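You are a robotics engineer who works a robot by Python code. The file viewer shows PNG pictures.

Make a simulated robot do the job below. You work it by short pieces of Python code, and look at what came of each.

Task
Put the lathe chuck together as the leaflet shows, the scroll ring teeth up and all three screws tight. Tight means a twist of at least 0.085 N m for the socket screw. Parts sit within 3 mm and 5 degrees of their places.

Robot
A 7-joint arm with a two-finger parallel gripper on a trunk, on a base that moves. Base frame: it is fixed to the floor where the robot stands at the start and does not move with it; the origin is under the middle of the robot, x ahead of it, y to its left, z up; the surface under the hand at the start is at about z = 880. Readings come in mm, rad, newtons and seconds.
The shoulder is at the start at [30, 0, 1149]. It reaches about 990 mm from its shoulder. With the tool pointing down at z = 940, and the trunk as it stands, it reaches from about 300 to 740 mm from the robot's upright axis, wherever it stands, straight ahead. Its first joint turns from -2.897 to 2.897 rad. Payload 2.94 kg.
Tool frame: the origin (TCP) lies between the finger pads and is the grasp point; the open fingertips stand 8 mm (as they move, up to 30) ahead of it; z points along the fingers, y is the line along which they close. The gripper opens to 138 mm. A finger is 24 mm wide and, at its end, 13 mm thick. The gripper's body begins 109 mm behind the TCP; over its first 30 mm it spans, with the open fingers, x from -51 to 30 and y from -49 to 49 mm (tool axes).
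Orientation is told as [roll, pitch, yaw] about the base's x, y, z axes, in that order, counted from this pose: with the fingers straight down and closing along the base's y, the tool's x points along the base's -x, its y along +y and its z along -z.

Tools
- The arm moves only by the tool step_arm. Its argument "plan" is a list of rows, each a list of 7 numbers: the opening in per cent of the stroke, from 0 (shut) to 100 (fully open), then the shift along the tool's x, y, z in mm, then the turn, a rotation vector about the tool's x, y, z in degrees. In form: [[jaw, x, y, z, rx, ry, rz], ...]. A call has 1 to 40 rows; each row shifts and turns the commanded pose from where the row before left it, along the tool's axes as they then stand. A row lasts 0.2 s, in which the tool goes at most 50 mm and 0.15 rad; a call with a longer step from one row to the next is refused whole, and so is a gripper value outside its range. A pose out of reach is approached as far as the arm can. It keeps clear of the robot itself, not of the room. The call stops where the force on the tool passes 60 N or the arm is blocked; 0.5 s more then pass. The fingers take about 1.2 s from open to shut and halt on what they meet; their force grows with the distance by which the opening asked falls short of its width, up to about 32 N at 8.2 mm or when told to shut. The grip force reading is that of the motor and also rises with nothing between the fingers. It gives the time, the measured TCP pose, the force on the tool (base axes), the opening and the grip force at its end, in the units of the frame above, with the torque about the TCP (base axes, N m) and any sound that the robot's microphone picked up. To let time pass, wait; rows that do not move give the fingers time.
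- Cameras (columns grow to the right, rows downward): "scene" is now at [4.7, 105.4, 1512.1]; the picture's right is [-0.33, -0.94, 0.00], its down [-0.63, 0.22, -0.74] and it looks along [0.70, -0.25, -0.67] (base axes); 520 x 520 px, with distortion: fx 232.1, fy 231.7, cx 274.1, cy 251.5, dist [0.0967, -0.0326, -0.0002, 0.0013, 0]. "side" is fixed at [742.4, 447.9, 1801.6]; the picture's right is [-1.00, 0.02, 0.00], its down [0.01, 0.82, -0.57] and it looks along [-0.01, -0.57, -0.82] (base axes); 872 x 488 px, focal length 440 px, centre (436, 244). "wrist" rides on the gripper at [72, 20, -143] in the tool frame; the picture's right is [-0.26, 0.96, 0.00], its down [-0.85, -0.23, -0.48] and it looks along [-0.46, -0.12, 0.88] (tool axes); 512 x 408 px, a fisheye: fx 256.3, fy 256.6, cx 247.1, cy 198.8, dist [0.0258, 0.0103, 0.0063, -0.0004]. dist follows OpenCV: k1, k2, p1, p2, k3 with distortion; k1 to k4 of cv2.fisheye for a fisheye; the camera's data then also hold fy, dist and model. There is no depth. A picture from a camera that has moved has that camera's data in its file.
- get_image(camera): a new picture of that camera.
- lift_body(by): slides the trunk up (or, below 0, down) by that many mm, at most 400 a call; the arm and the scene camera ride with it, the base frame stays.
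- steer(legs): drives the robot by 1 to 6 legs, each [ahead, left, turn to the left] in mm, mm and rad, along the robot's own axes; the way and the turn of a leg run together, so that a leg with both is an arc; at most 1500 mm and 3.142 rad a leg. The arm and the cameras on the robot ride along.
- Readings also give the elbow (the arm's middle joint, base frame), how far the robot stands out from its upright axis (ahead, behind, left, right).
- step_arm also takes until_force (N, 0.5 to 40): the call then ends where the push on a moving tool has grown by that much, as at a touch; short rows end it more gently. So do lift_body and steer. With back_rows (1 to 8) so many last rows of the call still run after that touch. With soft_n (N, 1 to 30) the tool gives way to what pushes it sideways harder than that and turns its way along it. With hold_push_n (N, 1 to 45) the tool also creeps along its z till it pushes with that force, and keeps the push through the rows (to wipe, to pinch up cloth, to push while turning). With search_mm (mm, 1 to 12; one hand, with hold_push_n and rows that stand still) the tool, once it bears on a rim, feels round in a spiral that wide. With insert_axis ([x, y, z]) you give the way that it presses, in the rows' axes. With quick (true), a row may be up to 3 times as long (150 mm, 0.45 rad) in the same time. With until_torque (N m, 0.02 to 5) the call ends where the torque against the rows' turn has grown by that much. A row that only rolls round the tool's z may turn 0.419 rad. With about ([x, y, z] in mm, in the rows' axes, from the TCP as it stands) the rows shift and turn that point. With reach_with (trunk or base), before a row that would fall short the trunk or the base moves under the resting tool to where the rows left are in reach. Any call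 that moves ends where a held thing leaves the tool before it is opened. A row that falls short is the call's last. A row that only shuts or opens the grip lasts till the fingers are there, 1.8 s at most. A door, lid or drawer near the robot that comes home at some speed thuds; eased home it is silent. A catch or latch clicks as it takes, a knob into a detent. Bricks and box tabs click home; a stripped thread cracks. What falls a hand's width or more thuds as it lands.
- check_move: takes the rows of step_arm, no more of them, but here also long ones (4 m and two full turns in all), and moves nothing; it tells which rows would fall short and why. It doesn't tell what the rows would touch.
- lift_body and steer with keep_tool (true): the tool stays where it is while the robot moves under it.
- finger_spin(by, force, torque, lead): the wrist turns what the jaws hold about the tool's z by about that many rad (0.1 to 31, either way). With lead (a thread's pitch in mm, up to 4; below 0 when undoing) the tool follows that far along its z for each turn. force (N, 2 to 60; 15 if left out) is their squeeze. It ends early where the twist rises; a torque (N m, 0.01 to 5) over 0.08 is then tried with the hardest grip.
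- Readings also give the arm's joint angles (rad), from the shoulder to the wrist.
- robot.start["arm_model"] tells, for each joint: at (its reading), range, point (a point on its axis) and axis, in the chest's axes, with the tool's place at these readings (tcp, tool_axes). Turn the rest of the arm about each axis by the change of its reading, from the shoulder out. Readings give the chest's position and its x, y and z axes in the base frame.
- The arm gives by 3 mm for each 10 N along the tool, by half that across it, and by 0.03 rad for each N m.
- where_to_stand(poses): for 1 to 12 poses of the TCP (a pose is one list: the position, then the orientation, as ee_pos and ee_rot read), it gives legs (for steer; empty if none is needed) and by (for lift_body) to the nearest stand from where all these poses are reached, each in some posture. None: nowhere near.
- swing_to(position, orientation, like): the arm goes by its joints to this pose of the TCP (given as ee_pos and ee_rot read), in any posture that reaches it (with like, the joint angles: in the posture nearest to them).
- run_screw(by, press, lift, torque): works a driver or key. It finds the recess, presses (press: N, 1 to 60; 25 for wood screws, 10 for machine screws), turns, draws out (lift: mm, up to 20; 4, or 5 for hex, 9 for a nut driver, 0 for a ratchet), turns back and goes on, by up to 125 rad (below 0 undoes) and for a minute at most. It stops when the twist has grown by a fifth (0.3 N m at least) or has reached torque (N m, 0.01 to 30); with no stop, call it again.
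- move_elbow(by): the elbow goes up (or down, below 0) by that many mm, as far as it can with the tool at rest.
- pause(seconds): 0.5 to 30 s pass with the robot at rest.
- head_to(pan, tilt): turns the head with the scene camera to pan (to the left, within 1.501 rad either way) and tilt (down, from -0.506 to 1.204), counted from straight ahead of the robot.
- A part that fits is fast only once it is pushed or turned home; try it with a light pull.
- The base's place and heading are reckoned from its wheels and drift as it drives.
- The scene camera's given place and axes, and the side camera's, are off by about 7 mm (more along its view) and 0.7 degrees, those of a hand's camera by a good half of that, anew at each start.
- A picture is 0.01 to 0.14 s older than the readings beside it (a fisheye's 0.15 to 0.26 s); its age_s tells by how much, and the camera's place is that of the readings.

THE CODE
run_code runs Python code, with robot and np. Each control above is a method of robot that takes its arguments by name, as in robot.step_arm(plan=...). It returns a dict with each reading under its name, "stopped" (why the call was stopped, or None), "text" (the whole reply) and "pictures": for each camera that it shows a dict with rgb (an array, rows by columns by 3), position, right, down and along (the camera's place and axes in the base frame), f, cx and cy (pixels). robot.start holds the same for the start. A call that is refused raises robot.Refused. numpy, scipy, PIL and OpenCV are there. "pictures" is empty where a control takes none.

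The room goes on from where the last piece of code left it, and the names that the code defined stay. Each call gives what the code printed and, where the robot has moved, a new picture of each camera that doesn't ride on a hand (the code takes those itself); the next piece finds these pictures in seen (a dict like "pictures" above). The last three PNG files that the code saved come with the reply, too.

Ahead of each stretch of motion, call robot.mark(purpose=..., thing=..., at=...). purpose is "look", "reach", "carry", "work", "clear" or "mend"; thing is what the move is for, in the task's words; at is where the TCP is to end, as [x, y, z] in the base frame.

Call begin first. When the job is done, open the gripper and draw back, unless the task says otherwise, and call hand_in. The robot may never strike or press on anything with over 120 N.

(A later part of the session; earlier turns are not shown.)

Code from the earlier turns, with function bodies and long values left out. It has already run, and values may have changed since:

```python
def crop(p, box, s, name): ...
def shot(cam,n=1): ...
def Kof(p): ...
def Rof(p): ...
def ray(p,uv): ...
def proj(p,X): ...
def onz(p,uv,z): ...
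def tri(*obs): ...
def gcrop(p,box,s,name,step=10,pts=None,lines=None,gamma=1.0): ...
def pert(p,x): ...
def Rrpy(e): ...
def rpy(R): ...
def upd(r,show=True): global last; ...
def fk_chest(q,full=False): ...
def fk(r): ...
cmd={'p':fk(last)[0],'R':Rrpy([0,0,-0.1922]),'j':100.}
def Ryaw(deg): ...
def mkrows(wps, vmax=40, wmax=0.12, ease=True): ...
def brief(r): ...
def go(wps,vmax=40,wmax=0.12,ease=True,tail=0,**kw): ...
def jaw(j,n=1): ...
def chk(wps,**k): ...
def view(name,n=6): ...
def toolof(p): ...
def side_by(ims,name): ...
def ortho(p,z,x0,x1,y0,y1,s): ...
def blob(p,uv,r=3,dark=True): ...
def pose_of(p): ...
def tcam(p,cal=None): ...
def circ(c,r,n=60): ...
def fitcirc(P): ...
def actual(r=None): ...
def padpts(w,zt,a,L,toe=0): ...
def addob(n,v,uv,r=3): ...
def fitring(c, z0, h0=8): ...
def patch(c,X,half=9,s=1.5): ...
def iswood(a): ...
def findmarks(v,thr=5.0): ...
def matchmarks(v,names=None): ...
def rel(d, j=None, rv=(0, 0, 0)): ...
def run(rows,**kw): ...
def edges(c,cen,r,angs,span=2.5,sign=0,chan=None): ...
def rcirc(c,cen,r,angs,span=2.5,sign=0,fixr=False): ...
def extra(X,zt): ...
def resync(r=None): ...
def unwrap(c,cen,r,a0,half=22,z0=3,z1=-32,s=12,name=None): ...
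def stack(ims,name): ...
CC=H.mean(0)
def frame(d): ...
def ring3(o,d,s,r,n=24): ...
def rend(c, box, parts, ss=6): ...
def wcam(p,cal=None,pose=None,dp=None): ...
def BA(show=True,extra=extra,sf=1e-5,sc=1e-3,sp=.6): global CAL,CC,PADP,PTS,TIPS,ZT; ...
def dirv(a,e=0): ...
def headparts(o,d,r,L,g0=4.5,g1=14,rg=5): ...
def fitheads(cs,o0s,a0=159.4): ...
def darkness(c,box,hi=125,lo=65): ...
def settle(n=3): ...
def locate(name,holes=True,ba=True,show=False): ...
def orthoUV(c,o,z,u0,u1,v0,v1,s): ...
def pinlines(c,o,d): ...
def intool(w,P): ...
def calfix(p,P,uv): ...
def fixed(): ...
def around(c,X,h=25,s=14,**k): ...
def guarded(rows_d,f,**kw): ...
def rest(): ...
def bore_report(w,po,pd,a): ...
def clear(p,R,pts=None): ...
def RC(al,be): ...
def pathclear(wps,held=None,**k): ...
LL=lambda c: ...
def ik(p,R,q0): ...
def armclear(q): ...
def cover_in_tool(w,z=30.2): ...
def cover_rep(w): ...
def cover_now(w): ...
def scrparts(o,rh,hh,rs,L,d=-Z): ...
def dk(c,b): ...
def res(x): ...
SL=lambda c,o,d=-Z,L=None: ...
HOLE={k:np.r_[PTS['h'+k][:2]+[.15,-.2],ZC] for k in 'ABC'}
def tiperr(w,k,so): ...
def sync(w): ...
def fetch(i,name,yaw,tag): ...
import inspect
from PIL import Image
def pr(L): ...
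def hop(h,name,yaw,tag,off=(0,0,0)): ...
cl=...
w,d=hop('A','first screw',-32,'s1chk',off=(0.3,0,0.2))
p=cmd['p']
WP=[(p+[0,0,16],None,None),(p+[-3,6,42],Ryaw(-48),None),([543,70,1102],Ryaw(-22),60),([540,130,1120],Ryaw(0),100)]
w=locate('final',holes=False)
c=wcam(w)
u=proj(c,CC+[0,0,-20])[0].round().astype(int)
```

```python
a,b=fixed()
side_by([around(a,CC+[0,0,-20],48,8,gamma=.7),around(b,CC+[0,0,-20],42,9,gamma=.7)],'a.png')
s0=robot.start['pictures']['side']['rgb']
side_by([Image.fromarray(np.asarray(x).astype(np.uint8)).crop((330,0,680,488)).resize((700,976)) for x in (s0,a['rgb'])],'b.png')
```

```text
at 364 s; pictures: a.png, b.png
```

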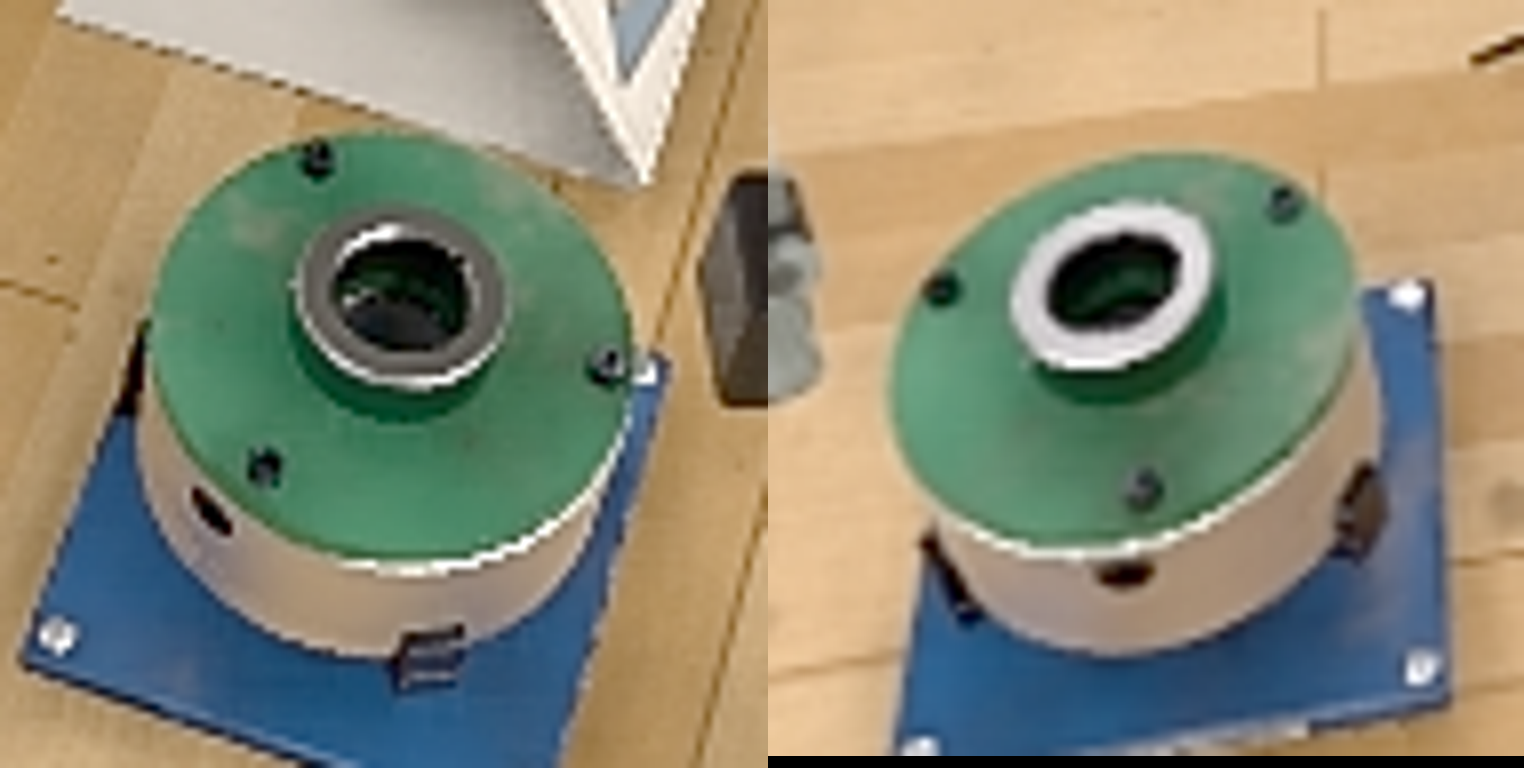

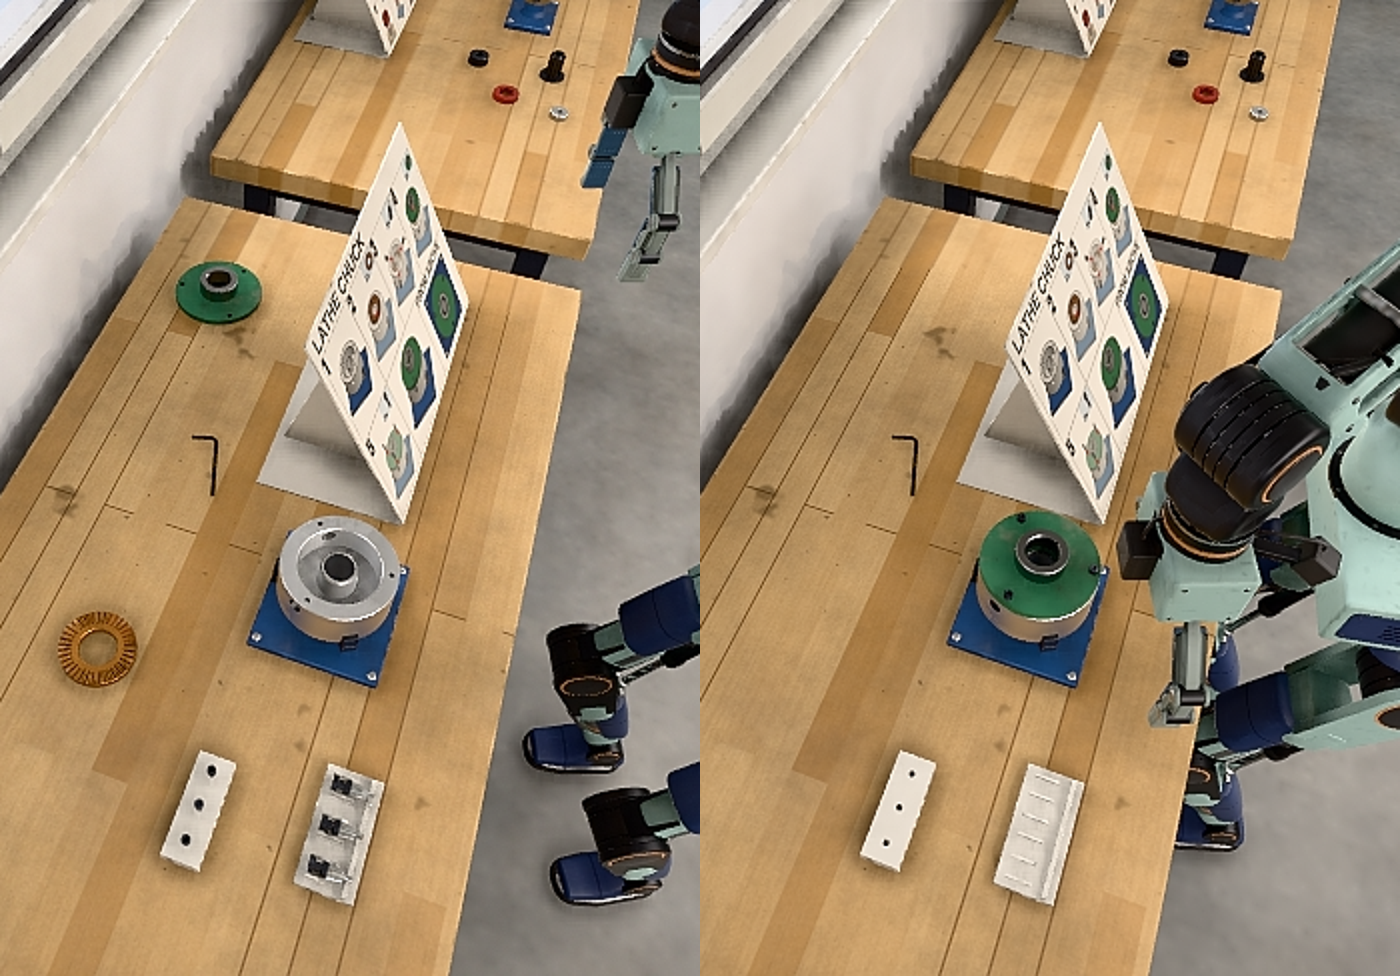

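Request:
hand_in()

```text
Handed in.
```

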